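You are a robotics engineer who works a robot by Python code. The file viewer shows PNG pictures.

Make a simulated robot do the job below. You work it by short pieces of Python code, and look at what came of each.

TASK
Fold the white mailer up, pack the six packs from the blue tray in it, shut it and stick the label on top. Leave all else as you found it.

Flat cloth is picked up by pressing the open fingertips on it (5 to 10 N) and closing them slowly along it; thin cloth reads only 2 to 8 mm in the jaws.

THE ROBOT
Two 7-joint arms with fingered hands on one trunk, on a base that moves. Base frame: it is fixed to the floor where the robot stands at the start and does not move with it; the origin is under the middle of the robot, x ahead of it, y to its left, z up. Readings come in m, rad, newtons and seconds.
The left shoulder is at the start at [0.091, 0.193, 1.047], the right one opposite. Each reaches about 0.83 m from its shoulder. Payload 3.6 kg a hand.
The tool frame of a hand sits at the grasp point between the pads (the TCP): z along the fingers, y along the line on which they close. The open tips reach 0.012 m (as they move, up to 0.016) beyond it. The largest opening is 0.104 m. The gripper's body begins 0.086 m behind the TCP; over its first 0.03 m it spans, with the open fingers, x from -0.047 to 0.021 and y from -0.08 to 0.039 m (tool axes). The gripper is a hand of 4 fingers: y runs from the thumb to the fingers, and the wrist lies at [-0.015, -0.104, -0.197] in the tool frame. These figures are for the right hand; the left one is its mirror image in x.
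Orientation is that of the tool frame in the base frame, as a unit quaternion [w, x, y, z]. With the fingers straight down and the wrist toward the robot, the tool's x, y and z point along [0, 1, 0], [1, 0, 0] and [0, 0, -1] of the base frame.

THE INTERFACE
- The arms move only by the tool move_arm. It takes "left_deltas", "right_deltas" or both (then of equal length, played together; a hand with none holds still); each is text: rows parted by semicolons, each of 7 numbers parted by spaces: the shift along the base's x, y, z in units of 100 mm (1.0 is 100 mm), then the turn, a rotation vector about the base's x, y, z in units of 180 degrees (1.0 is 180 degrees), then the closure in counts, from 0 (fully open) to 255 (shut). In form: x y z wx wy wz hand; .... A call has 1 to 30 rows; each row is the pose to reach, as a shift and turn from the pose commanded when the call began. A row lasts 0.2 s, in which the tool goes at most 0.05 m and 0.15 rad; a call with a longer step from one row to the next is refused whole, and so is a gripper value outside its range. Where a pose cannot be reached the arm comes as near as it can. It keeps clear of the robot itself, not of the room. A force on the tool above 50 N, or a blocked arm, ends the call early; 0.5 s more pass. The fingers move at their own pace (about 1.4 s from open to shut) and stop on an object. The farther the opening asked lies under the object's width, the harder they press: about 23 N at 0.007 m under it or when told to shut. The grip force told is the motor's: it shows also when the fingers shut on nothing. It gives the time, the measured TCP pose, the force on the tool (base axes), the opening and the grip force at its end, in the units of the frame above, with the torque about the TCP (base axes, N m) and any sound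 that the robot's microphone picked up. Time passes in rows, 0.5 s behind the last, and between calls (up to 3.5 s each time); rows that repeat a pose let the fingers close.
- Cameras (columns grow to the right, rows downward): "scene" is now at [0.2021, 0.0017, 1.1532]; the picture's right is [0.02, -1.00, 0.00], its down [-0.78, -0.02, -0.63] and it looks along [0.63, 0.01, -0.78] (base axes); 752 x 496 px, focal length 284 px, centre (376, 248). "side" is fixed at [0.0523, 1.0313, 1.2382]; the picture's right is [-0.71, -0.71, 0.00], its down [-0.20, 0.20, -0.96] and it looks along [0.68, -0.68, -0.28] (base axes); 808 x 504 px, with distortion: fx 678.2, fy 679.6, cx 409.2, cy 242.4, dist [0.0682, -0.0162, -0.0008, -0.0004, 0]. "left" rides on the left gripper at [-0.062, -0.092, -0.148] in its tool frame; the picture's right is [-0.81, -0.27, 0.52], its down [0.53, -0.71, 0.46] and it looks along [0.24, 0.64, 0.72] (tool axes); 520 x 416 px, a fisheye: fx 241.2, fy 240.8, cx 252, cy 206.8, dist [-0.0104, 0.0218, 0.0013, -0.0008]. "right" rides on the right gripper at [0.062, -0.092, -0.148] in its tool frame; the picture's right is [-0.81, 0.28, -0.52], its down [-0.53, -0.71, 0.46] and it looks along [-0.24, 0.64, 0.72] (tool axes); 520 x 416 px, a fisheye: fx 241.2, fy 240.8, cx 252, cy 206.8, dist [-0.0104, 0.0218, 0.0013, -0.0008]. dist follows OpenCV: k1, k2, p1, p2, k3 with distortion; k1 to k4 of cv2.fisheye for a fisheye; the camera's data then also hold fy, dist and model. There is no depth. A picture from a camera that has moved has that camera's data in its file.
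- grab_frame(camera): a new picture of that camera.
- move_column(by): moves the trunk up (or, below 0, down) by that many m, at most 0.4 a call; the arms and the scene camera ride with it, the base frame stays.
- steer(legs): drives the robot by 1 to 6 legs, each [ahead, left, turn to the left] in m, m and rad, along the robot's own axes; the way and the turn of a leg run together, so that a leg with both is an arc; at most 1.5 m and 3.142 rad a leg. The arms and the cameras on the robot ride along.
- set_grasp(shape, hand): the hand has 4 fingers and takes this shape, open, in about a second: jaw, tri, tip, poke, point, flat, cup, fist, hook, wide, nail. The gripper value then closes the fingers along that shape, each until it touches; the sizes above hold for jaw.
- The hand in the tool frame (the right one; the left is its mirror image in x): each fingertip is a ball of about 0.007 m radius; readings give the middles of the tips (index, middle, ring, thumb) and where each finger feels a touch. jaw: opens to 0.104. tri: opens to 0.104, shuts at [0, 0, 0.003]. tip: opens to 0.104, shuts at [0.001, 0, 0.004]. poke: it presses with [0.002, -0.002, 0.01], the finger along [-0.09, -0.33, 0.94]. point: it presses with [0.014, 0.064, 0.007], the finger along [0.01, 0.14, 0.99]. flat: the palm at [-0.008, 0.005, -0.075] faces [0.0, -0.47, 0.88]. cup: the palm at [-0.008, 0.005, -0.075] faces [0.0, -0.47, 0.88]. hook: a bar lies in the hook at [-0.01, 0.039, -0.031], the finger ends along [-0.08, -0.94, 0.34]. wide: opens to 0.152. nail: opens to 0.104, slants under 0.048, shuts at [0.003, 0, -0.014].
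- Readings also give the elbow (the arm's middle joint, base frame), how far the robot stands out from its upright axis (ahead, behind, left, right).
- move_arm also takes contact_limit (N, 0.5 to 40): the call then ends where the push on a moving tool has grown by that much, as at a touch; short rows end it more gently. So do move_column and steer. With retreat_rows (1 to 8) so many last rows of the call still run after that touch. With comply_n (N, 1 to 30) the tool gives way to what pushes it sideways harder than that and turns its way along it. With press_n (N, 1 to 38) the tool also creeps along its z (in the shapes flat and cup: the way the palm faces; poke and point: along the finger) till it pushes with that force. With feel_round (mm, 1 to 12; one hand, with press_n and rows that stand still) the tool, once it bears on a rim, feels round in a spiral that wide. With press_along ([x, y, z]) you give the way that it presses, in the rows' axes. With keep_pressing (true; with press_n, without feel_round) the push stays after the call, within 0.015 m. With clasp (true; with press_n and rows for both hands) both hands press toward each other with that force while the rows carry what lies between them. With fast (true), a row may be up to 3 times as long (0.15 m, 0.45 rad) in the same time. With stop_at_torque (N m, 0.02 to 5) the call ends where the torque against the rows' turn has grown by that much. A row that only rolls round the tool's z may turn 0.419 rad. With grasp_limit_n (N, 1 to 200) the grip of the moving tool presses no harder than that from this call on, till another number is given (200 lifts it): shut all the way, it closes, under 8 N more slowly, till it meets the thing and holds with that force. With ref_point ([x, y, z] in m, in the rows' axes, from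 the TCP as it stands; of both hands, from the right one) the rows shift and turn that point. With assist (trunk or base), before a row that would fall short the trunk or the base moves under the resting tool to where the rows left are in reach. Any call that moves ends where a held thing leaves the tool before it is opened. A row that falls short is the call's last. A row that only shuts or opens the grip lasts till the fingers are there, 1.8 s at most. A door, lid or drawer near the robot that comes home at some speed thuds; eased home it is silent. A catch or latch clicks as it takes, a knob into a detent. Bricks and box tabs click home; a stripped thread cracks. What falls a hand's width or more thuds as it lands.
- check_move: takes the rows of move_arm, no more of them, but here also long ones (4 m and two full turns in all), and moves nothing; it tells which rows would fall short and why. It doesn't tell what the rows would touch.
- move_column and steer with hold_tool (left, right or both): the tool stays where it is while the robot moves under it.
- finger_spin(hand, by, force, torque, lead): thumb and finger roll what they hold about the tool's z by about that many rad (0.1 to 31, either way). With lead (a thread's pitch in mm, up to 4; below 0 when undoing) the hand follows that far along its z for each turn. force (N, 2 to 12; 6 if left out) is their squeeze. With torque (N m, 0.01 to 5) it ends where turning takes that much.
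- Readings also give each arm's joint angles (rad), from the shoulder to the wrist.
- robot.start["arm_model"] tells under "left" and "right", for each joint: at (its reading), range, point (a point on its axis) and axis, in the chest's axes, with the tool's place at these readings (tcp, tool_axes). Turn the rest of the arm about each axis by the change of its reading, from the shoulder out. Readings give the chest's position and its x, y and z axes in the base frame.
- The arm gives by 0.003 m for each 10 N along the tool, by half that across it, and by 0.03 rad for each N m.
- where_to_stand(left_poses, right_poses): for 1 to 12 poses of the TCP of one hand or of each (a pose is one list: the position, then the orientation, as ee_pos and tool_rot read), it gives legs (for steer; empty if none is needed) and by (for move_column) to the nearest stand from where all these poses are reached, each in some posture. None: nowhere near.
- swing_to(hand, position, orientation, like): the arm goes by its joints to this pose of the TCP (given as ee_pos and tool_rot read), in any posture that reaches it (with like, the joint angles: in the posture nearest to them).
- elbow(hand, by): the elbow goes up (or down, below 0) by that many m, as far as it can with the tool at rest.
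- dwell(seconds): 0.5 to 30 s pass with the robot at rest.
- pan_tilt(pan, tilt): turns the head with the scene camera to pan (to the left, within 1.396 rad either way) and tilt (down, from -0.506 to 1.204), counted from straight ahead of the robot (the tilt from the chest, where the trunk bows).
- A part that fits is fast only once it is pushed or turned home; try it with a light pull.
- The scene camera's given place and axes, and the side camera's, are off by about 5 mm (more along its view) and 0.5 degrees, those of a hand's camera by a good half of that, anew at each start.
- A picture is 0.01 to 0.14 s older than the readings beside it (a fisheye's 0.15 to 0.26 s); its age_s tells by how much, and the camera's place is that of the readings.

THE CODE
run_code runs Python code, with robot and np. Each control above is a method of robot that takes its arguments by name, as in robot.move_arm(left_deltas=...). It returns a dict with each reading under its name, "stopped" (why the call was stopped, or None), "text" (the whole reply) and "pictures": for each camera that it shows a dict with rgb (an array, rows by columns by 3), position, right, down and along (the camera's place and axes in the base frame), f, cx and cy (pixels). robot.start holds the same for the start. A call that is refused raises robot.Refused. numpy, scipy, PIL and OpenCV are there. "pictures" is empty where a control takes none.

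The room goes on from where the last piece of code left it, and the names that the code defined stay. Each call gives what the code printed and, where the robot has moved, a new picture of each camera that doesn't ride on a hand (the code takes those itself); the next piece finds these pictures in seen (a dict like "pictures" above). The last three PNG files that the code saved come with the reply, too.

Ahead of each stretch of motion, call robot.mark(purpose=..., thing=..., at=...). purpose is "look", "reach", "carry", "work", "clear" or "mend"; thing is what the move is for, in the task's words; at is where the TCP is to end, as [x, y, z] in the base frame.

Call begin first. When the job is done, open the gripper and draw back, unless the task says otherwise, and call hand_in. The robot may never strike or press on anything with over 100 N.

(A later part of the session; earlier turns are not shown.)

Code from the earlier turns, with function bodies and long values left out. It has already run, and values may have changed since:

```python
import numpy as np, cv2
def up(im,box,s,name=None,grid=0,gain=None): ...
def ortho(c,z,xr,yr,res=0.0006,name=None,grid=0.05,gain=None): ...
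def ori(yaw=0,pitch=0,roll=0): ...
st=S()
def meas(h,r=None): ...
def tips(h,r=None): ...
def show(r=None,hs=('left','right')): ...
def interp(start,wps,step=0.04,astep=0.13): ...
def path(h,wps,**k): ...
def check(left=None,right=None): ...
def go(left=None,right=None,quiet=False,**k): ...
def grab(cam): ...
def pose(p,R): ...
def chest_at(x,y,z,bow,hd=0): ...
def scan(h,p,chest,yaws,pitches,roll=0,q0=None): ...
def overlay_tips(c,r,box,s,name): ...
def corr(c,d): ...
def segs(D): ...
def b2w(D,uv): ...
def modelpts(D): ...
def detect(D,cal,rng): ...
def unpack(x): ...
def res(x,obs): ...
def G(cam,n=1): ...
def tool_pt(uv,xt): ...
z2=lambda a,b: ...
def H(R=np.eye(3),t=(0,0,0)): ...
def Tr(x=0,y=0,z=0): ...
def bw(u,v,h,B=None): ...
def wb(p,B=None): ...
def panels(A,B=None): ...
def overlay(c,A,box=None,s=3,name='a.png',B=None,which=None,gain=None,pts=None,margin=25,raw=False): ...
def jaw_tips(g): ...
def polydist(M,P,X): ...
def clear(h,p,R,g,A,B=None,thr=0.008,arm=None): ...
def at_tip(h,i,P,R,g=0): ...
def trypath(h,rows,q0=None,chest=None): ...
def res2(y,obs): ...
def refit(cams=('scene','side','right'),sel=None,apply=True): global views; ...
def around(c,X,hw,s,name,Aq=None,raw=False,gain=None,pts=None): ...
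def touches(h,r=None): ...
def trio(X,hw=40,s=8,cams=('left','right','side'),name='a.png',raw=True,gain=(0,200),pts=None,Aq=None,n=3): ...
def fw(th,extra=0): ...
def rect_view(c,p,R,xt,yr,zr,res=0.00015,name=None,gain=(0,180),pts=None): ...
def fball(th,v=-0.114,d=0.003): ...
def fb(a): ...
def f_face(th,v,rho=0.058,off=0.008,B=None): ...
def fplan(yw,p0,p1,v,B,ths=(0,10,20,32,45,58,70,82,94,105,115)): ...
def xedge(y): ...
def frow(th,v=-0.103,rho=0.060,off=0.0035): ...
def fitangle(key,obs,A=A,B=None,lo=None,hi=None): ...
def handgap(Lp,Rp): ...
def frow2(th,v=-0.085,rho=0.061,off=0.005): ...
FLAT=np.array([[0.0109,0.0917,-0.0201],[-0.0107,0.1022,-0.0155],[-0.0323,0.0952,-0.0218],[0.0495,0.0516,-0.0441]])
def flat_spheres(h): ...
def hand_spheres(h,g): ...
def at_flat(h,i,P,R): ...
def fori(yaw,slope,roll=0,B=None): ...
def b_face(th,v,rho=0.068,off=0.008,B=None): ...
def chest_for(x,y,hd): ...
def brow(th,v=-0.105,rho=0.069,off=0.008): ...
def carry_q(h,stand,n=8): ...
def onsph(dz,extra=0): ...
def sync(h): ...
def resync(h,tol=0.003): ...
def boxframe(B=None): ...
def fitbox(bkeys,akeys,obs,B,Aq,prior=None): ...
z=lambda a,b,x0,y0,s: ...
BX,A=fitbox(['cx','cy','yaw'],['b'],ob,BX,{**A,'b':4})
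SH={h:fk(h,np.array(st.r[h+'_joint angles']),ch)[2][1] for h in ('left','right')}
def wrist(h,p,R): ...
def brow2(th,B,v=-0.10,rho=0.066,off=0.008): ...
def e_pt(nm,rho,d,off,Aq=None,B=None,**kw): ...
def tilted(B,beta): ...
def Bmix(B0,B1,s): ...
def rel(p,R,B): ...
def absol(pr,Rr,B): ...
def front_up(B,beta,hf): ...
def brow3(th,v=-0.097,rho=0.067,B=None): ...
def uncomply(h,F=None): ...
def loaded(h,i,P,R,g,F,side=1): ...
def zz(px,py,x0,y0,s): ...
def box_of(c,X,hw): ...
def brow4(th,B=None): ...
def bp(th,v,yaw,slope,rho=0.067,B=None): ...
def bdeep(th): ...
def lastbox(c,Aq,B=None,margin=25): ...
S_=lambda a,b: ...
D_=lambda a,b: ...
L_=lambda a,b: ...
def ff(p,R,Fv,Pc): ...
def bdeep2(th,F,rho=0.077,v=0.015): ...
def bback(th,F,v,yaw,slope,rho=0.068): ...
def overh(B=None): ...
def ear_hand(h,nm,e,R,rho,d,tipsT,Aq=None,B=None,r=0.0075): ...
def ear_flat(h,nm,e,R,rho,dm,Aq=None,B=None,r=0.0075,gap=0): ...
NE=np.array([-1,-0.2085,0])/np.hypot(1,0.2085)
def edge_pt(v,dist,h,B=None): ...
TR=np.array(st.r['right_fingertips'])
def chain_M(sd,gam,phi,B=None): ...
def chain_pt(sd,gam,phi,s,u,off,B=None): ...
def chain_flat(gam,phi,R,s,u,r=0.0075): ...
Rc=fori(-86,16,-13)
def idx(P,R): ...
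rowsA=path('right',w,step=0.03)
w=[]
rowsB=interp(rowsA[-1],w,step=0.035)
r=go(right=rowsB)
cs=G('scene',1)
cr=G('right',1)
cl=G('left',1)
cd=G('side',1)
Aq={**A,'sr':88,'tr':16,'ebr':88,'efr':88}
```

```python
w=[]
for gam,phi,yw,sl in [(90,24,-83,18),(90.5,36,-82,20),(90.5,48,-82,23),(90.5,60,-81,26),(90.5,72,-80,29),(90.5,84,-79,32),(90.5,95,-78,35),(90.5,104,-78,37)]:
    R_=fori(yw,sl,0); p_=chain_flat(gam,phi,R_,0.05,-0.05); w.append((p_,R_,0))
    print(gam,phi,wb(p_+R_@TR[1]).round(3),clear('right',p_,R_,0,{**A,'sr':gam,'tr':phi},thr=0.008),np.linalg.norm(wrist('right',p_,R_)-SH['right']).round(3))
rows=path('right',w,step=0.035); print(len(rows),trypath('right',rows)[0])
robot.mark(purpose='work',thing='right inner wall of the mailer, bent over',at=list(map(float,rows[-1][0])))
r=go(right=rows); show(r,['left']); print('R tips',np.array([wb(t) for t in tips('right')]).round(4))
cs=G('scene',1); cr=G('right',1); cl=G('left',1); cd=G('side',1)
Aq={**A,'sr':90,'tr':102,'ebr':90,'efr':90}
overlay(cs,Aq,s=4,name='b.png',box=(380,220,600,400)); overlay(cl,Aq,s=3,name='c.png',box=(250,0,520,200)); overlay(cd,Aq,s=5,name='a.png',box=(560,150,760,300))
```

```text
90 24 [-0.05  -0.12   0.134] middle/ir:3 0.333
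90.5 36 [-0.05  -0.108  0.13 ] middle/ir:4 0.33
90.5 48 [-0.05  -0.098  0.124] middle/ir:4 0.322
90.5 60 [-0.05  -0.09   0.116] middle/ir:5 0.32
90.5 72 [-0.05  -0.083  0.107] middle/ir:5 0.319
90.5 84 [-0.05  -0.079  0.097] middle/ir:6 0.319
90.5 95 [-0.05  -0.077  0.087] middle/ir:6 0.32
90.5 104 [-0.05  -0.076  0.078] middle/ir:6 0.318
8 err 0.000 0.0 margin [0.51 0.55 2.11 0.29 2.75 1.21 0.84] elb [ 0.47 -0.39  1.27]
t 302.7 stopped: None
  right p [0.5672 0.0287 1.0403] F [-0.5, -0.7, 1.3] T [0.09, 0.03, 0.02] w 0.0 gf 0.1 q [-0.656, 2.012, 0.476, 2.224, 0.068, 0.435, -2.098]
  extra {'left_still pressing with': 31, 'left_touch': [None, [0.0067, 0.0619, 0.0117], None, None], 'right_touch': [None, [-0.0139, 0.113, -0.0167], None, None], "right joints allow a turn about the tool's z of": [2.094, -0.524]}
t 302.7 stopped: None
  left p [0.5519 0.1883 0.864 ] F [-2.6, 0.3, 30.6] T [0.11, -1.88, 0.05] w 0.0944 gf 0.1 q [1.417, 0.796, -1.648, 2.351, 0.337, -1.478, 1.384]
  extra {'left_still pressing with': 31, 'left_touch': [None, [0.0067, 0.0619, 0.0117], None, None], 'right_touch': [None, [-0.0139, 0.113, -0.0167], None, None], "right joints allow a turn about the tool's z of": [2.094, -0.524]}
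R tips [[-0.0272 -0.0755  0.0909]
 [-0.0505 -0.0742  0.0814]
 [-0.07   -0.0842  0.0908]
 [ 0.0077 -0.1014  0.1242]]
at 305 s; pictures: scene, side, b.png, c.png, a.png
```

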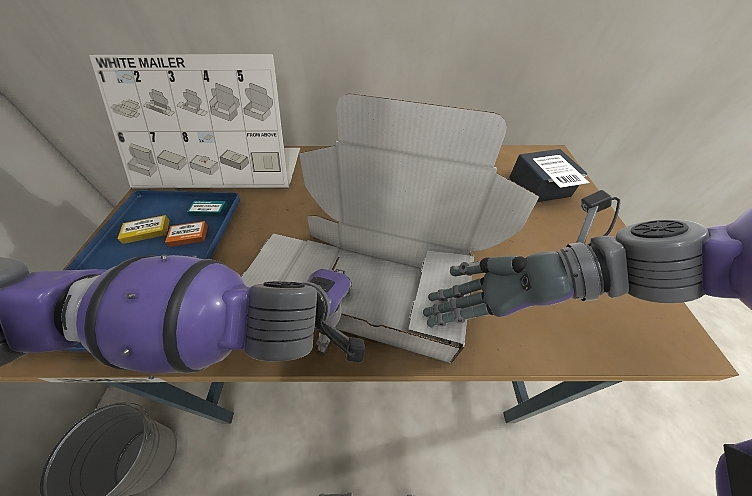

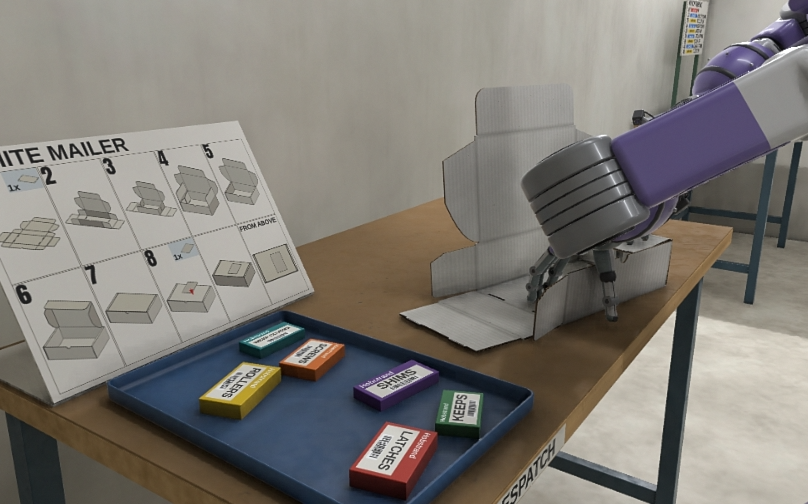

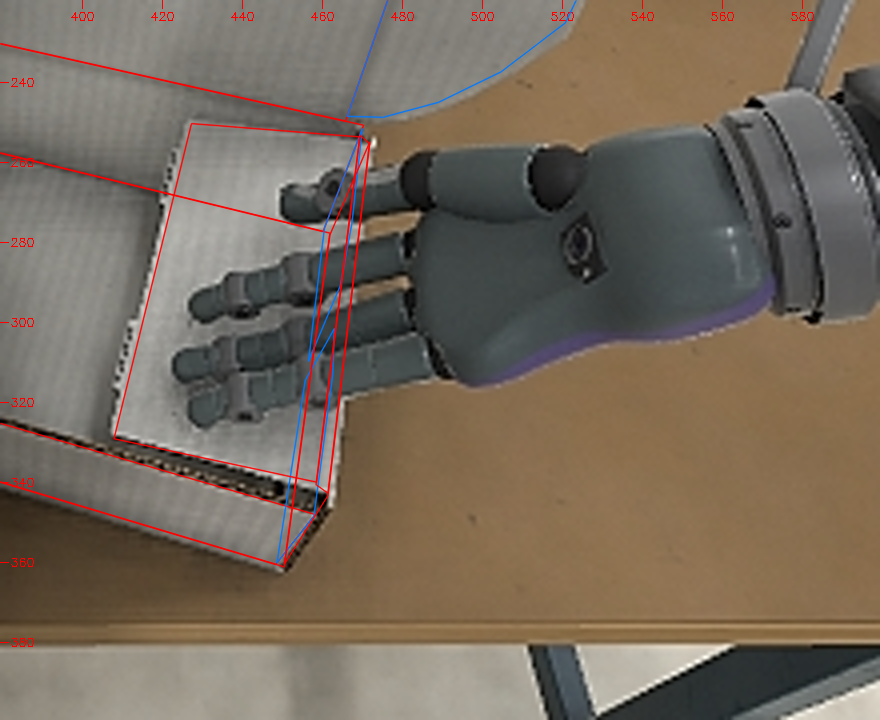

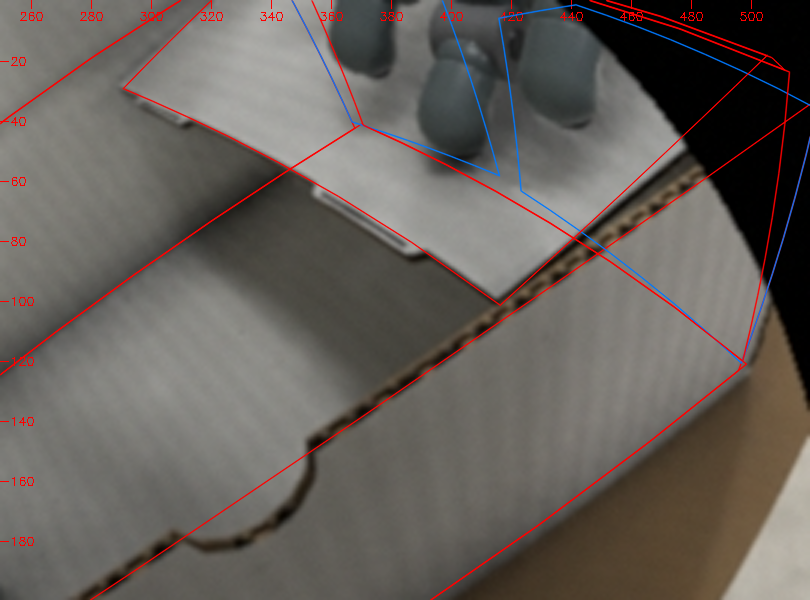

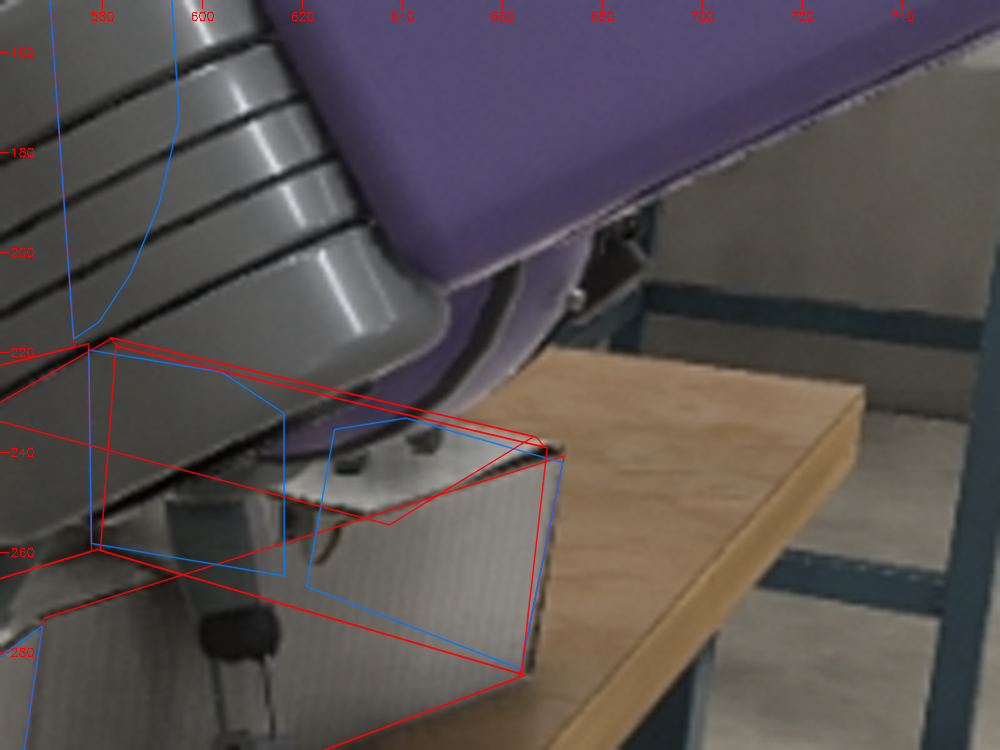

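```python
w=[]
for gam,phi,yw,sl in [(89,88,-79,37),(86,74,-80,38),(77,66,-82,39),(66,61,-84,40),(55,56,-86,42),(46,50,-87,44)]:
    R_=fori(yw,sl,0); p_=chain_flat(gam,phi,R_,0.05,-0.045); w.append((p_,R_,0))
R_=fori(-88,47); w.append((np.array(bw(-0.03,-0.245,0.105))-R_@TR[1],R_,0))
rows=path('right',w,step=0.035); print(len(rows),trypath('right',rows)[0],[wb(p_+R_@TR[1]).round(3).tolist() for p_,R_,g_ in rows]); print(wb(rows[-1][0]))
robot.mark(purpose='reach',thing='right side wall of the mailer, to pinch it',at=list(map(float,rows[-1][0])))
r=go(right=rows)
r=robot.set_grasp(shape='jaw',hand='right'); st.shape['right']='jaw'; st.g['right']=0; st.r=r; show(r,['right']); resync('right')
print('R tips',np.array([wb(t) for t in tips('right')]).round(4))
cs=G('scene',2); cr=G('right',2); cl=G('left',1); cd=G('side',1)
Aq={**A,'sr':55,'tr':60,'ebr':89,'efr':89}
overlay(cs,Aq,s=4,name='b.png',box=(400,210,620,400)); overlay(cr,Aq,s=2.5,name='c.png',box=(100,50,420,350)); overlay(cd,Aq,s=5,name='a.png',box=(600,150,800,300))
```

```text
8 err 0.000 0.0 margin [0.6  0.56 1.88 0.19 2.71 1.29 0.97] elb [ 0.34 -0.43  1.34] [[-0.045, -0.08, 0.094], [-0.045, -0.091, 0.109], [-0.045, -0.114, 0.119], [-0.045, -0.141, 0.123], [-0.045, -0.169, 0.12], [-0.045, -0.193, 0.113], [-0.037, -0.219, 0.109], [-0.03, -0.245, 0.105]]
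[-0.0197 -0.2293  0.212 ]
t 308.0 stopped: None
  right p [ 0.569  -0.1256  1.066 ] F [1.0, 0.3, -0.3] T [0.01, -0.03, 0.05] w 0.096 gf 0.0 q [0.459, 2.053, -0.658, 2.217, -0.038, 0.71, -2.025]
  extra {'left_still pressing with': 31, 'left_touch': [None, [0.0072, 0.0618, 0.0106], None, None], "right joints allow a turn about the tool's z of": [5.934, -0.873]}
t 309.3 stopped: None
  right p [ 0.5691 -0.1252  1.066 ] F [-0.6, -0.5, -0.5] T [-0.01, 0.01, 0.02] w 0.0974 gf 0.1 q [0.457, 2.053, -0.656, 2.217, -0.038, 0.709, -2.025]
  extra {'left_still pressing with': 31, 'left_touch': [None, [0.0076, 0.0618, 0.0105], None, None]}
   right tracking [-0.0011  0.001   0.002 ] 0.16
R tips [[-0.015  -0.2246  0.1533]
 [-0.0323 -0.2225  0.1527]
 [-0.0489 -0.227   0.1532]
 [-0.0104 -0.2253  0.2656]]
at 313 s; pictures: scene, side, b.png, c.png, a.png
```

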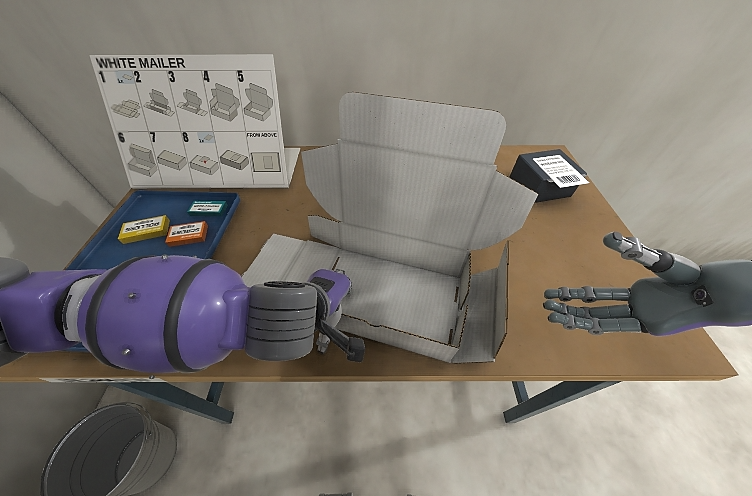

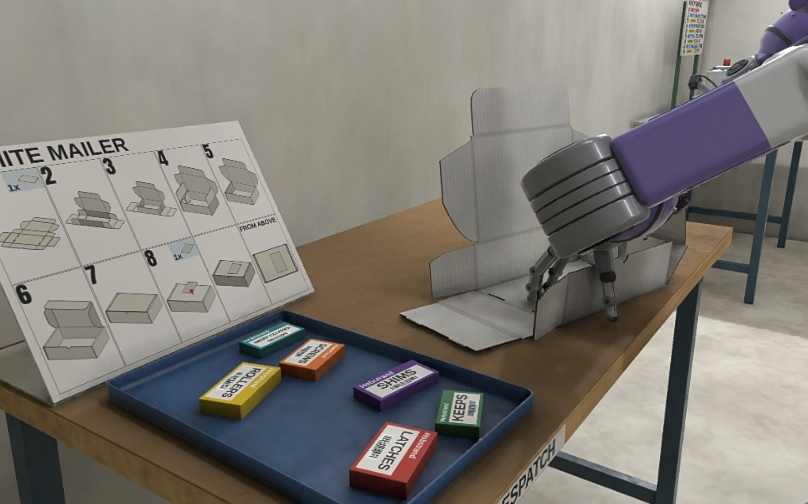

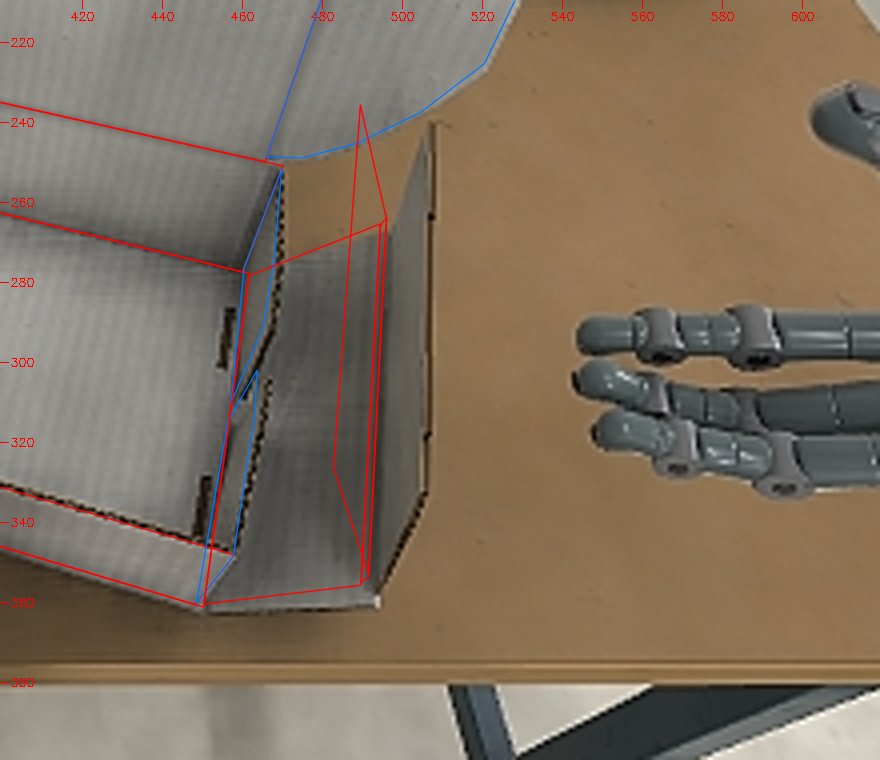

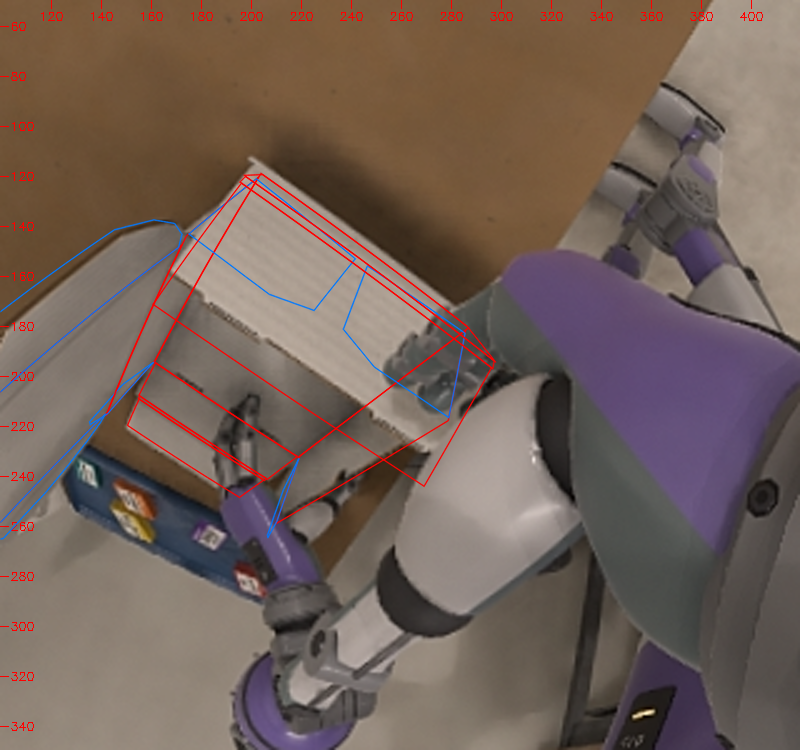

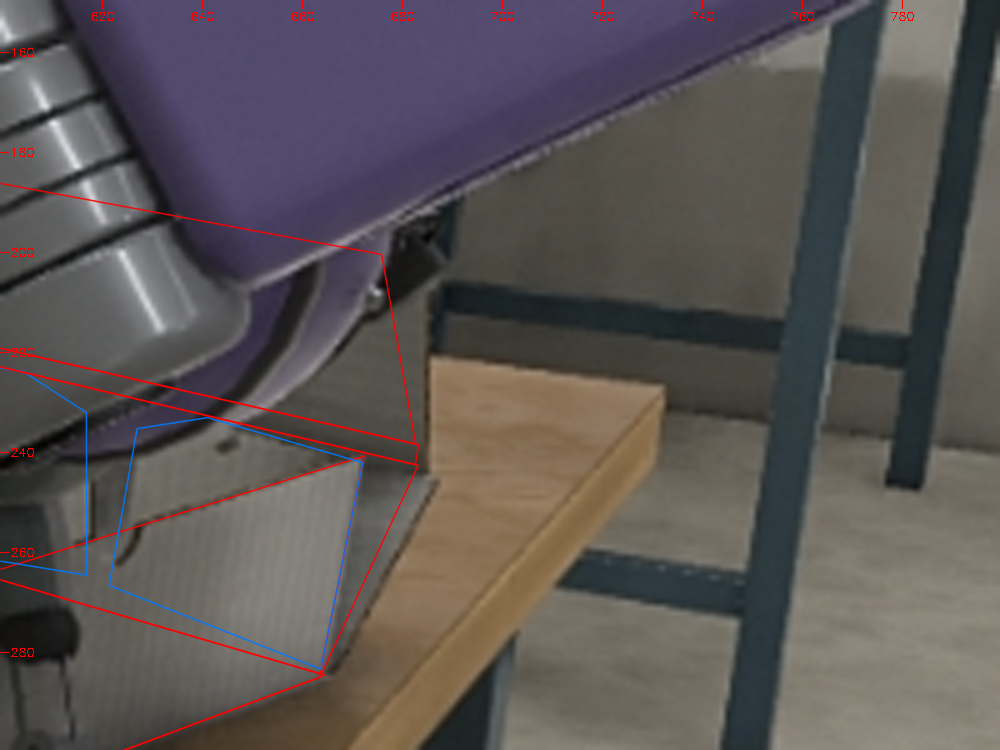

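```python
S4=lambda a,b:zz(a,b,400,210,4); R4=lambda a,b:zz(a,b,100,50,2.5); D5=lambda a,b:zz(a,b,600,150,5)
obs=[(cs,'ir',2,S4(432,123)),(cs,'ir',3,S4(427,490)),(cs,'sr',3,S4(378,604)),(cs,'sr',2,S4(390,232)),(cr,'ir',2,R4(170,270)),(cr,'sr',2,R4(250,158)),(cd,'sr',3,D5(436,480)),(cs,'efr',2,S4(262,440)),(cs,'efr',3,S4(269,380)),(cs,'ebr',4,S4(245,398)),(cs,'ebr',2,S4(273,330)),(cs,'lid',1,(496.5,166))]
Bn,An=fitbox([],['sr','tr','efr','ebr'],obs[:-1],BX,Aq)
A.update(sr=An['sr'],tr=An['tr'],efr=86,ebr=87,b=85)
def wall_pt(sd,gam,rho,u,off,B=None): return (panels({**A,'s'+sd:gam},B)['s'+sd][0]@[u,(1 if sd=='l' else -1)*rho,off,1])[:3]
def jaw_between(Pf,Pt,u_dir,gmin=0,h='right'):
    "jaw pose with the index line at Pf and the thumb at Pt (x along u_dir)"
    y=Pf-Pt; d=np.linalg.norm(y); y/=d; x=u_dir-(u_dir@y)*y; x/=np.linalg.norm(x); R=np.stack([x,y,np.cross(x,y)],1)
    g=np.clip((0.1176-d)/(0.1176-0.015)*255,gmin,255); t=jaw_tips(g); 
    return Pf-R@np.array([0,t[0][1],0.003]),R,g,d
U=boxframe()[:3,0]
KJ=[(50,50,0.062,0.060,0.010,0.020),(56,50,0.060,0.060,0,0.016),(66,51,0.058,0.060,0,0.012),(76,52,0.056,0.060,0,0.008),(85,54,0.054,0.060,0,0.003),(89,62,0.054,0.060,0,0),(89.5,76,0.054,0.060,0,0),(89.5,90,0.053,0.060,0,0),(89.5,104,0.050,0.060,0,0),(89.5,118,0.046,0.060,0,0),(89.5,131,0.041,0.060,0,0),(89.5,143,0.035,0.060,0,0),(89.5,154,0.029,0.060,0,0),(89.5,163,0.024,0.060,0,0)]
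w=[]
for gam,phi,rho,s_,gf,gt in KJ:
    Pf=wall_pt('r',gam,rho,-0.005,-0.009-gf); Pt=chain_pt('r',gam,phi,s_,-0.005,-0.009-gt)
    p_,R_,g_,d=jaw_between(Pf,Pt,U); w.append((p_,R_,g_))
    print(gam,phi,wb(p_).round(3),'pitch %.0f g %.0f d %.3f'%(-np.degrees(np.arcsin(-R_[2,1])),g_,d),clear('right',p_,R_,g_,{**A,'sr':gam,'tr':phi,'efr':89,'ebr':89},thr=0.007),np.linalg.norm(wrist('right',p_,R_)-SH['right']).round(3),handgap((*meas('left'),0),(p_,R_,g_))[0])
rows=path('right',w,step=0.035,astep=0.145); s_,o=trypath('right',rows); print(len(rows),s_); print(np.array([a[0] for a in o])[::3].round(2))
```

```text
{} {'sr': 47.8, 'tr': 51.7, 'efr': 85.2, 'ebr': 85.7} [  0.1  -0.6  -0.4   0.7  -0.3  -1.9   0.7   0.8  -0.2  -0.6   2.    0.6  -1.6  -0.3   0.5  -5.4   0.2  -1.6  -1.    1.6   2.  -16.1]
50 50 [-0.005 -0.198  0.082] pitch -81 g 53 d 0.096  0.381 0.23
56 50 [-0.005 -0.183  0.089] pitch -83 g 64 d 0.092 index/sr:0 middle/sr:-0 ring/sr:4 0.366 0.215
66 51 [-0.005 -0.164  0.095] pitch -84 g 64 d 0.092 index/sr:0 middle/sr:-0 ring/sr:4 0.33 0.193
76 52 [-0.005 -0.144  0.097] pitch -72 g 63 d 0.092 index/sr:0 middle/sr:-0 ring/sr:4 0.305 0.173
85 54 [-0.005 -0.126  0.094] pitch -59 g 64 d 0.092 middle/efr:7 index/sr:0 middle/sr:-0 ring/sr:4 thumb/ir:4 0.297 0.155
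89 62 [-0.005 -0.116  0.089] pitch -48 g 69 d 0.090 index/efr:6 middle/efr:3 ring/efr:7 index/ebr:5 index/sr:0 middle/sr:0 ring/sr:3 thumb/ir:1 0.303 0.137
89.5 76 [-0.005 -0.11   0.083] pitch -38 g 76 d 0.087 index/efr:6 middle/efr:3 ring/efr:6 index/ebr:5 index/sr:0 middle/sr:0 ring/sr:3 thumb/ir:1 0.317 0.126
89.5 90 [-0.005 -0.108  0.075] pitch -28 g 85 d 0.083 index/efr:6 middle/efr:3 ring/efr:6 index/ebr:5 index/sr:0 middle/sr:0 ring/sr:3 index/tr:6 thumb/ir:1 0.335 0.122
89.5 104 [-0.005 -0.107  0.066] pitch -20 g 95 d 0.079 index/efr:6 middle/efr:3 ring/efr:5 index/ebr:5 index/sr:0 middle/sr:0 ring/sr:2 index/tr:5 thumb/ir:1 0.356 0.12
89.5 118 [-0.005 -0.108  0.057] pitch -12 g 109 d 0.074 index/efr:6 middle/efr:3 ring/efr:5 index/ebr:5 index/sr:0 middle/sr:0 ring/sr:2 index/tr:3 middle/tr:6 thumb/ir:1 0.376 0.107
89.5 131 [-0.005 -0.11   0.048] pitch -7 g 126 d 0.067 index/efr:5 middle/efr:3 ring/efr:5 index/ebr:4 index/sr:-1 middle/sr:0 ring/sr:2 index/tr:1 middle/tr:5 ring/tr:7 thumb/ir:1 0.392 0.091
89.5 143 [-0.005 -0.114  0.039] pitch -3 g 146 d 0.059 index/efr:5 middle/efr:3 ring/efr:4 index/ebr:4 index/sr:-1 middle/sr:1 ring/sr:1 index/tr:2 middle/tr:5 ring/tr:7 thumb/ir:1 0.402 0.081
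89.5 154 [-0.005 -0.118  0.032] pitch -1 g 168 d 0.050 index/efr:5 middle/efr:3 ring/efr:4 index/ebr:3 index/sr:-1 middle/sr:0 ring/sr:1 index/tr:3 middle/tr:5 ring/tr:6 thumb/ir:1 0.407 0.077
89.5 163 [-0.005 -0.122  0.027] pitch -1 g 188 d 0.042 index/efr:5 middle/efr:3 ring/efr:4 index/ebr:4 index/sr:-0 middle/sr:1 ring/sr:1 index/tr:4 middle/tr:6 ring/tr:7 thumb/ir:1 0.407 0.077
23 err 0.000 0.0 margin [1.06 0.64 0.59 0.21 0.94 0.08 0.97] elb [ 0.59 -0.18  1.19]
[[ 0.37  1.92 -0.62  2.17 -0.1   0.65 -2.03]
 [ 0.15  1.39 -0.38  1.96 -0.63  0.68 -1.78]
 [ 0.51  1.42 -0.59  2.17 -1.27  0.67 -1.01]
 [ 0.83  1.19 -0.68  2.29 -1.77  1.18 -0.42]
 [ 1.14  0.94 -0.89  2.28 -1.91  1.64 -0.17]
 [ 1.41  0.78 -1.19  2.19 -1.9   1.84  0.  ]
 [ 1.71  0.55 -1.61  1.98 -1.78  1.93  0.16]
 [ 1.88  0.39 -1.93  1.84 -1.64  1.84  0.2 ]]
at 313 s; pictures: none, as the robot has not moved
```

```python
KJ=[(48,52,0.064,0.060,0.012,0.022),(55,52,0.061,0.060,0,0.017),(65,52,0.058,0.060,0,0.012),(75,53,0.056,0.060,0,0.008),(84,55,0.054,0.060,0,0.003),(89,62,0.053,0.060,0,0),(89.5,76,0.052,0.060,0,0),(89.5,90,0.050,0.060,0,0),(89.5,104,0.046,0.060,0,0),(89.5,118,0.041,0.060,0,0),(89.5,131,0.035,0.060,0,0),(89.5,143,0.029,0.060,0,0),(89.5,153,0.024,0.060,0,0),(89.5,162,0.020,0.060,0,0)]
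w=[]
for gam,phi,rho,s_,gf,gt in KJ:
    Pf=wall_pt('r',gam,rho,-0.005,-0.009-gf); Pt=chain_pt('r',gam,phi,s_,-0.005,-0.009-gt)
    p_,R_,g_,d=jaw_between(Pf,Pt,U); w.append((p_,R_,g_))
print('pitch %.0f'%(-np.degrees(np.arcsin(-R_[2,1]))),clear('right',p_,R_,g_,{**A,'sr':gam,'tr':phi,'efr':89,'ebr':89},thr=0.007))
rows=path('right',w,step=0.035,astep=0.145); print(len(rows),trypath('right',rows)[0]); check(right=rows)
```

```text
pitch -7 index/efr:4 middle/efr:3 ring/efr:4 index/ebr:3 index/sr:0 middle/sr:0 ring/sr:2 thumb/ir:1
23 err 0.000 0.0 margin [1.12 0.64 0.67 0.21 0.94 0.1  0.97] elb [ 0.59 -0.21  1.18]
check: every row is in reach
right fingertips at the last pose, as now bent (base frame): [[0.596, -0.079, 0.868], [0.579, -0.077, 0.867], [0.562, -0.076, 0.871], [0.603, 0.039, 0.883]]
at 315 s; pictures: scene, side
```

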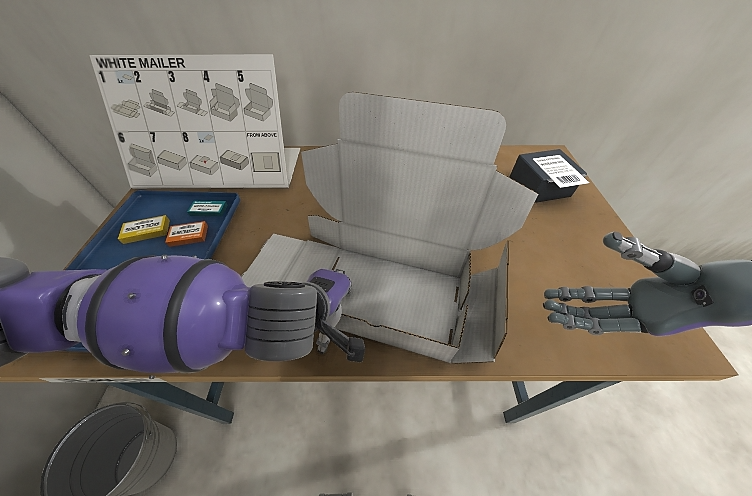

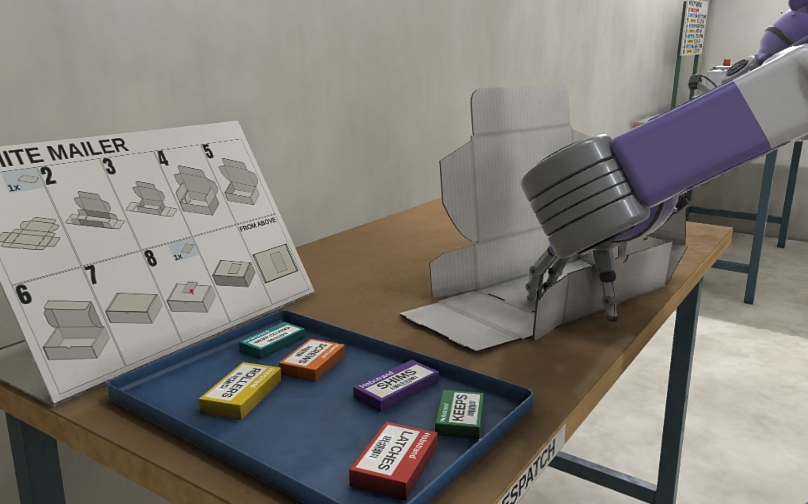

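```python
import inspect, time
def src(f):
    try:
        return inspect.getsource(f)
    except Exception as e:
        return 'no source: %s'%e
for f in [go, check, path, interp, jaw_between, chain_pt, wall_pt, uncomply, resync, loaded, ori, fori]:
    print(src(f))
```

```text
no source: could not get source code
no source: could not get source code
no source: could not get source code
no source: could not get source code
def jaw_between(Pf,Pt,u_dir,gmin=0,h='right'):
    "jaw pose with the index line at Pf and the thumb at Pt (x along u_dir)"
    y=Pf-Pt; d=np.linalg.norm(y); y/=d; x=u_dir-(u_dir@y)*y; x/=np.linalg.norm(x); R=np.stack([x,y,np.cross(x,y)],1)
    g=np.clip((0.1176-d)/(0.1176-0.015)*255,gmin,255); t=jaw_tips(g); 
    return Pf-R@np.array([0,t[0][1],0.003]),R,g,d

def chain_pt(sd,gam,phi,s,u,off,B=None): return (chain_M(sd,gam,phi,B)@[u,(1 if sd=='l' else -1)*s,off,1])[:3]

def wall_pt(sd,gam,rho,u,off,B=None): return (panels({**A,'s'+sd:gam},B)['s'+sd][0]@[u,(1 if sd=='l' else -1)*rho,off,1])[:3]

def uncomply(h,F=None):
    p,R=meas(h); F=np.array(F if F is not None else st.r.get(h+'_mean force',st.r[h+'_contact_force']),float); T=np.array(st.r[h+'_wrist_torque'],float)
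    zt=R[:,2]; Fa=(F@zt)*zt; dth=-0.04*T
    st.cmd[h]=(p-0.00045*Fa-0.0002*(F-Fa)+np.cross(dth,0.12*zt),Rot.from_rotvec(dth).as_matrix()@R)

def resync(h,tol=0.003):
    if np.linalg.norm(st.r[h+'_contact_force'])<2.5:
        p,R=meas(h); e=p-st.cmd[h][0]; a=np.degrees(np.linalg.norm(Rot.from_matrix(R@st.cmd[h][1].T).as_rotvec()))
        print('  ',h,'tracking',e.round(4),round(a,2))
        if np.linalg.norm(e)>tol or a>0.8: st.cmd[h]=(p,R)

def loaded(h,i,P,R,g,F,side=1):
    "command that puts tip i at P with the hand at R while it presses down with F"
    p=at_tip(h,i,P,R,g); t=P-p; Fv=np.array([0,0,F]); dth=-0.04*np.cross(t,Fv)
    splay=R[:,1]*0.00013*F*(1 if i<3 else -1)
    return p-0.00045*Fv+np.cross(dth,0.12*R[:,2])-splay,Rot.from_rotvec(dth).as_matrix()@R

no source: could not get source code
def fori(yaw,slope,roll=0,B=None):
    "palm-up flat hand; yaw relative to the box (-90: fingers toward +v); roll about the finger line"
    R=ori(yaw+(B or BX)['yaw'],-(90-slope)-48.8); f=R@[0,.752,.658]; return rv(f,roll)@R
at 315 s; pictures: none, as the robot has not moved
```

```python
c=G('scene',3); s=G('side',3); 
from PIL import Image
overlay(c,A,name='a.png',s=3)
overlay(s,A,name='b.png',s=3)
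r=G('right',2); Image.fromarray(r['rgb'].astype(np.uint8)).resize((1040,832)).save('c.png')
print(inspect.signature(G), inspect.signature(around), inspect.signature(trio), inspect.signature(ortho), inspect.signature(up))
```

```text
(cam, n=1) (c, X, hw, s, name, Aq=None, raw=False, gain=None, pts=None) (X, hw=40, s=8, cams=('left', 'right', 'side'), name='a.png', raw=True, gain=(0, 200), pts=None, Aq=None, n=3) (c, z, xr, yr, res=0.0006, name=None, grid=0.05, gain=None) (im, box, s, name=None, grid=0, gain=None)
at 322 s; pictures: a.png, b.png, c.png
```

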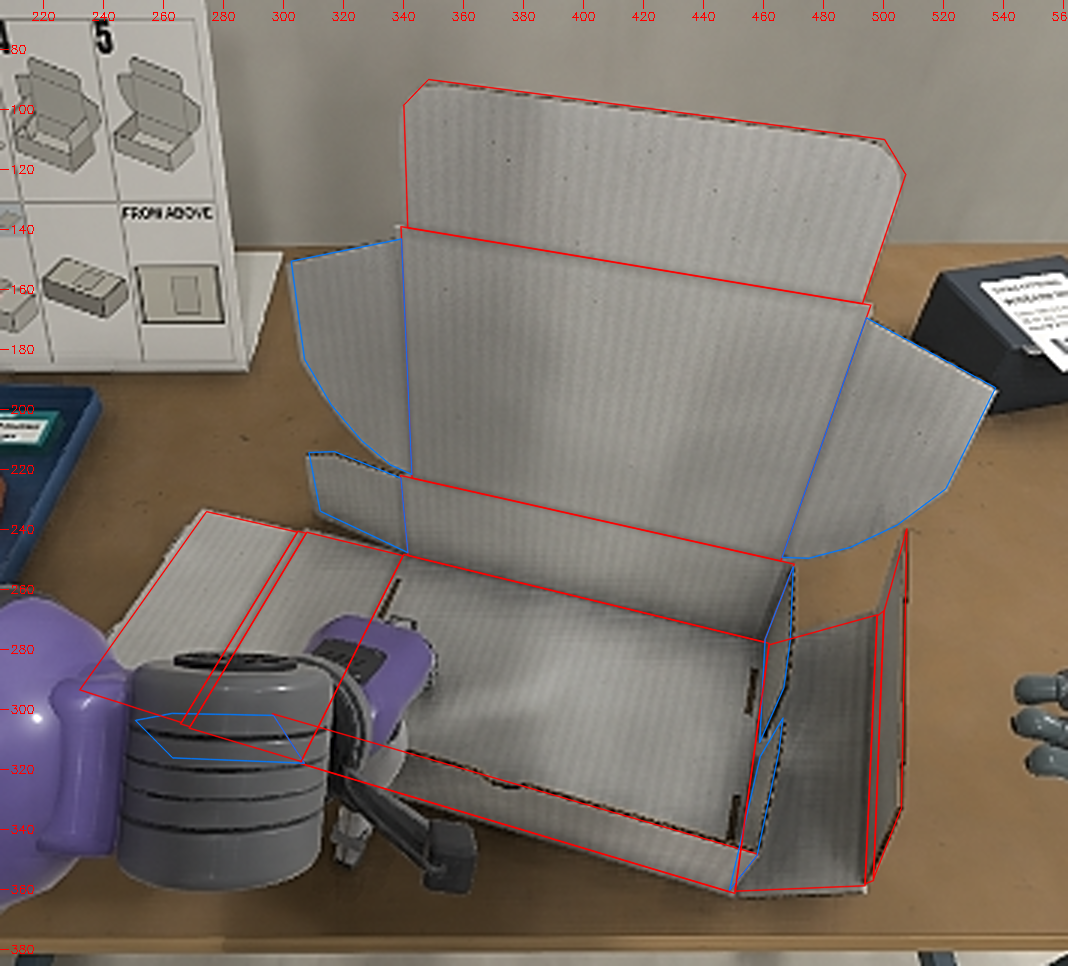

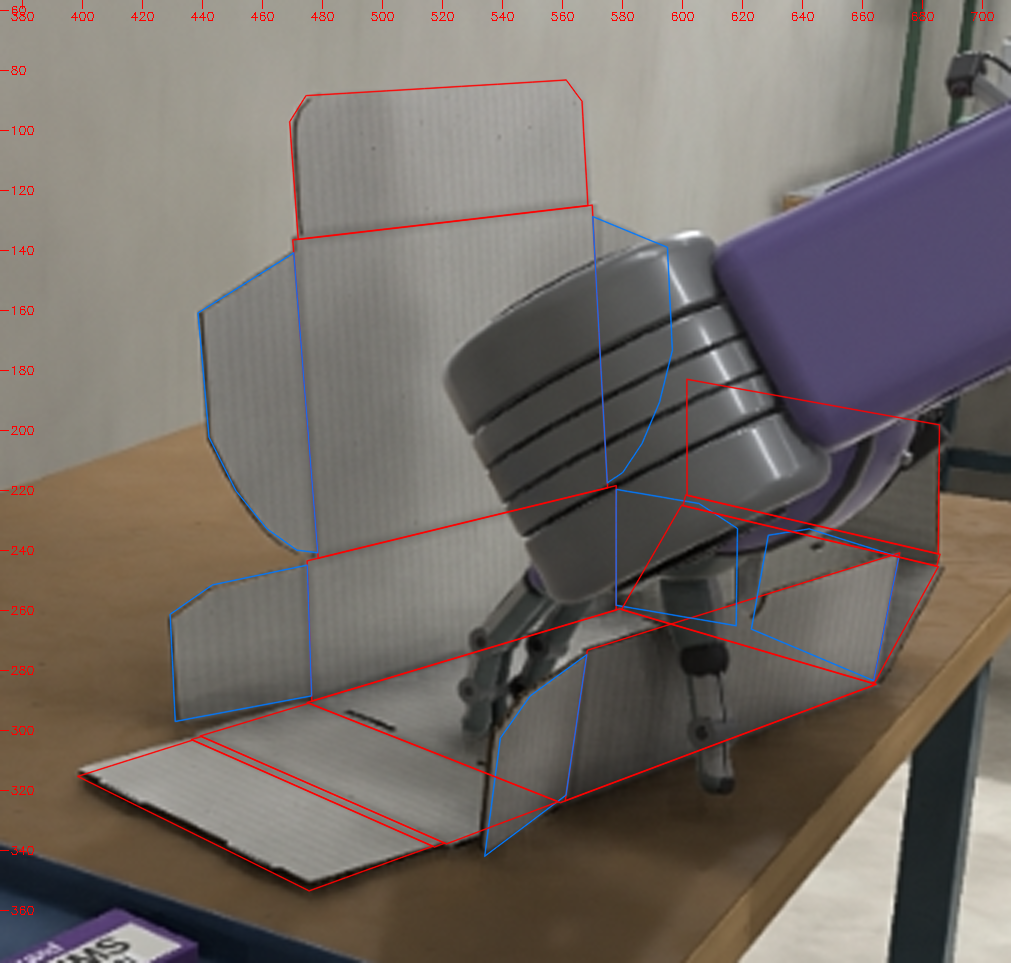

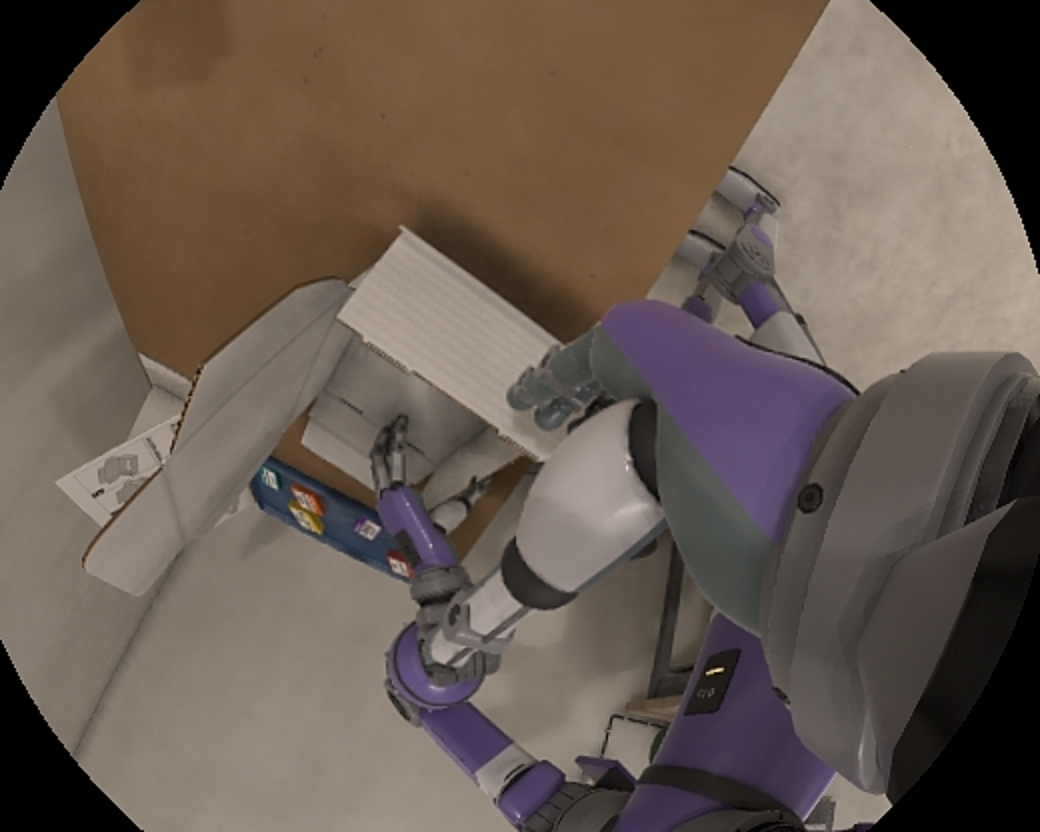

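```python
for i,(p,R,g) in enumerate(rows):
    t=[wb(p+R@x).round(3).tolist() for x in np.array(jaw_tips(g))[[0,3]]]
    print(i,wb(p).round(3),round(g),t,clear('right',p,R,g,{**A,'sr':0,'tr':0}))
print(check(right=rows))
```

```text
0 [-0.016 -0.223  0.179] 13 [[-0.01, -0.216, 0.124], [-0.017, -0.224, 0.236]] 
1 [-0.012 -0.216  0.146] 26 [[-0.006, -0.207, 0.094], [-0.013, -0.219, 0.2]] 
2 [-0.009 -0.209  0.113] 39 [[-0.003, -0.199, 0.064], [-0.009, -0.213, 0.164]] 
3 [-0.005 -0.202  0.08 ] 52 [[0.001, -0.191, 0.034], [-0.005, -0.208, 0.129]] 
4 [-0.005 -0.184  0.089] 66 [[0.001, -0.175, 0.045], [-0.005, -0.187, 0.135]] 
5 [-0.005 -0.174  0.092] 65 [[0.001, -0.17, 0.047], [-0.005, -0.172, 0.138]] 
6 [-0.005 -0.165  0.094] 64 [[0.001, -0.166, 0.049], [-0.005, -0.158, 0.14]] 
7 [-0.005 -0.155  0.095] 64 [[0.001, -0.161, 0.05], [-0.005, -0.144, 0.14]] 
8 [-0.005 -0.145  0.096] 63 [[0.001, -0.156, 0.052], [-0.005, -0.129, 0.14]] 
9 [-0.005 -0.136  0.095] 64 [[0.001, -0.152, 0.052], [-0.005, -0.115, 0.136]] 
10 [-0.005 -0.127  0.094] 64 [[0.001, -0.147, 0.053], [-0.005, -0.102, 0.132]] index/efr:7 middle/efr:4 index/ebr:7
11 [-0.005 -0.121  0.091] 65 [[0.001, -0.145, 0.052], [-0.005, -0.093, 0.127]] index/efr:5 middle/efr:2 ring/efr:6 index/ebr:5
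12 [-0.005 -0.116  0.088] 67 [[0.001, -0.143, 0.053], [-0.005, -0.083, 0.121]] index/efr:3 middle/efr:-1 ring/efr:4 index/ebr:3
13 [-0.005 -0.113  0.085] 70 [[0.001, -0.143, 0.052], [-0.005, -0.079, 0.114]] index/efr:3 middle/efr:-1 ring/efr:4 index/ebr:3
14 [-0.005 -0.11   0.081] 73 [[0.001, -0.142, 0.052], [-0.005, -0.074, 0.107]] index/efr:3 middle/efr:-1 ring/efr:3 index/ebr:3
15 [-0.005 -0.109  0.077] 78 [[0.001, -0.143, 0.051], [-0.005, -0.072, 0.1]] index/efr:3 middle/efr:-1 ring/efr:3 index/ebr:3
16 [-0.005 -0.108  0.073] 82 [[0.001, -0.142, 0.05], [-0.005, -0.069, 0.093]] index/efr:3 middle/efr:-1 ring/efr:3 index/ebr:2
17 [-0.005 -0.107  0.064] 92 [[0.001, -0.142, 0.046], [-0.005, -0.068, 0.077]] index/efr:3 middle/efr:-1 ring/efr:2 index/ebr:2
18 [-0.005 -0.108  0.054] 106 [[0.001, -0.142, 0.041], [-0.005, -0.071, 0.062]] index/efr:2 middle/efr:-1 ring/efr:2 index/ebr:2
19 [-0.005 -0.11   0.045] 124 [[0.001, -0.142, 0.034], [-0.005, -0.076, 0.049]] index/efr:2 middle/efr:-1 ring/efr:2 index/ebr:2
20 [-0.005 -0.114  0.036] 145 [[0.001, -0.142, 0.028], [-0.005, -0.084, 0.038]] index/efr:2 middle/efr:-1 ring/efr:2 index/ebr:1
21 [-0.005 -0.118  0.03 ] 165 [[0.001, -0.142, 0.023], [-0.005, -0.092, 0.031]] index/efr:1 middle/efr:-1 ring/efr:2 index/ebr:1
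22 [-0.005 -0.122  0.025] 185 [[0.001, -0.142, 0.019], [-0.005, -0.1, 0.025]] index/efr:1 middle/efr:-1 ring/efr:2 index/ebr:1
check: every row is in reach
right fingertips at the last pose, as now bent (base frame): [[0.596, -0.079, 0.868], [0.579, -0.077, 0.867], [0.562, -0.076, 0.871], [0.603, 0.039, 0.883]]
every row is in reach
right fingertips at the last pose, as now bent (base frame): [[0.596, -0.079, 0.868], [0.579, -0.077, 0.867], [0.562, -0.076, 0.871], [0.603, 0.039, 0.883]]
at 324 s; pictures: scene, side
```

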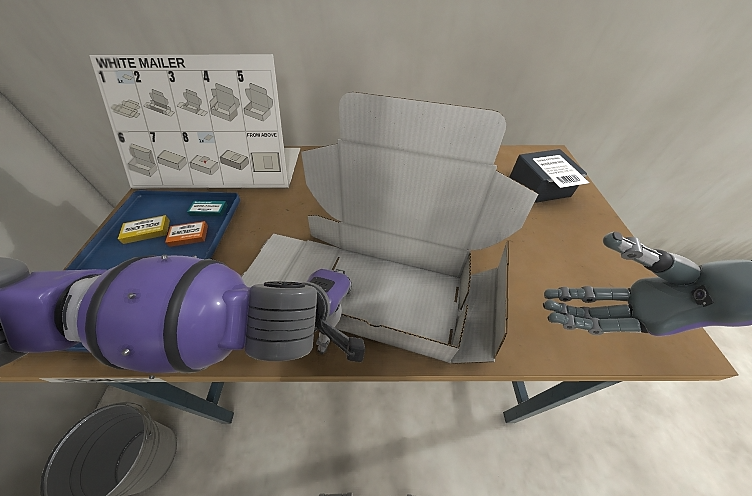

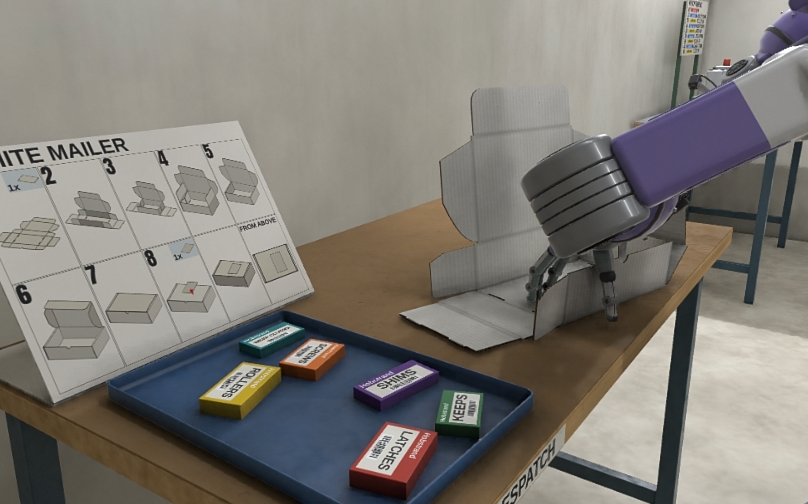

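```python
robot.mark(purpose='work', thing='right side wall of the white mailer', at=[float(x) for x in rows[-1][0]])
r=go(right=rows[:17])
print(r['text'][-1500:])
A2={**A,'sr':89,'tr':112,'efr':90,'ebr':90}
c=G('scene',3); overlay(c,A2,name='a.png',s=3)
rr=G('right',2); Image.fromarray(rr['rgb'].astype(np.uint8)).resize((1040,832)).save('b.png')
ll=G('left',2); Image.fromarray(ll['rgb'].astype(np.uint8)).resize((1040,832)).save('c.png')
```

```text
t 329.0 stopped: None
  right p [ 0.598  -0.0076  0.9257] F [-0.1, -1.0, -0.1] T [0.0, -0.03, 0.01] w 0.0712 gf 0.0 q [1.417, 0.74, -1.21, 2.169, -1.922, 1.887, 0.023]
  extra {'left_still pressing with': 31, 'left_touch': [None, [0.0066, 0.0622, 0.0124], None, None], 'right_touch': [None, None, None, [0.0005, -0.0393, 0.0107]], "right joints allow a turn about the tool's z of": [3.491, -1.396]}
time: 329.0
left_ee_pos: [0.5521, 0.188, 0.8646]
left_tool_rot: [-0.038, 0.727, 0.685, 0.025]
left_contact_force: [-2.4, -0.4, 32.5]
left_still pressing with: 31
left_wrist_torque: [0.12, -1.95, 0.05]
left_width: 0.0946
left_gripper_force: 0.1
left_shape: jaw
left_fingertips: [[-0.0059, 0.0581, 0.0014], [0.011, 0.0592, 0.0039], [0.0266, 0.0601, 0.0], [0.0008, -0.0592, 0.0013]]
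left_touch: [-, [0.0066, 0.0622, 0.0124], -, -]
left_joint angles: [1.415, 0.796, -1.649, 2.353, 0.333, -1.478, 1.384]
left_elbow: [0.3863, 0.4738, 1.0989]
right_ee_pos: [0.598, -0.0076, 0.9257]
right_tool_rot: [-0.259, 0.964, -0.051, 0.017]
right_contact_force: [-0.1, -1.0, -0.1]
right_wrist_torque: [0.0, -0.03, 0.01]
right_width: 0.0712
right_gripper_force: 0.0
right_shape: jaw
right_fingertips: [[0.0061, 0.0426, 0.004], [-0.0111, 0.042, 0.0038], [-0.028, 0.0419, -0.0003], [0.0005, -0.0412, 0.0031]]
right_touch: [-, -, -, [0.0005, -0.0393, 0.0107]]
right_joint angles: [1.417, 0.74, -1.21, 2.169, -1.922, 1.887, 0.023]
right_elbow: [0.5306, -0.2961, 1.1023]
right joints allow a turn about the tool's z of: [3.491, -1.396]
trunk travel left (down, up): [-0.453, 0.083]
robot x, y, heading: [0.2, 0.0392, 0.166]
stands out: [0.467, 0.26, 0.459, 0.454]
chest position: [0.2332, 0.0451, 1.2318]
chest axes: [[0.9103, 0.1502, -0.3856], [-0.1627, 0.9867, 0.0002], [0.3805, 0.0626, 0.9227]]
head pan, tilt: [0.023, 0.888]
at 334 s; pictures: scene, side, a.png, b.png, c.png
```

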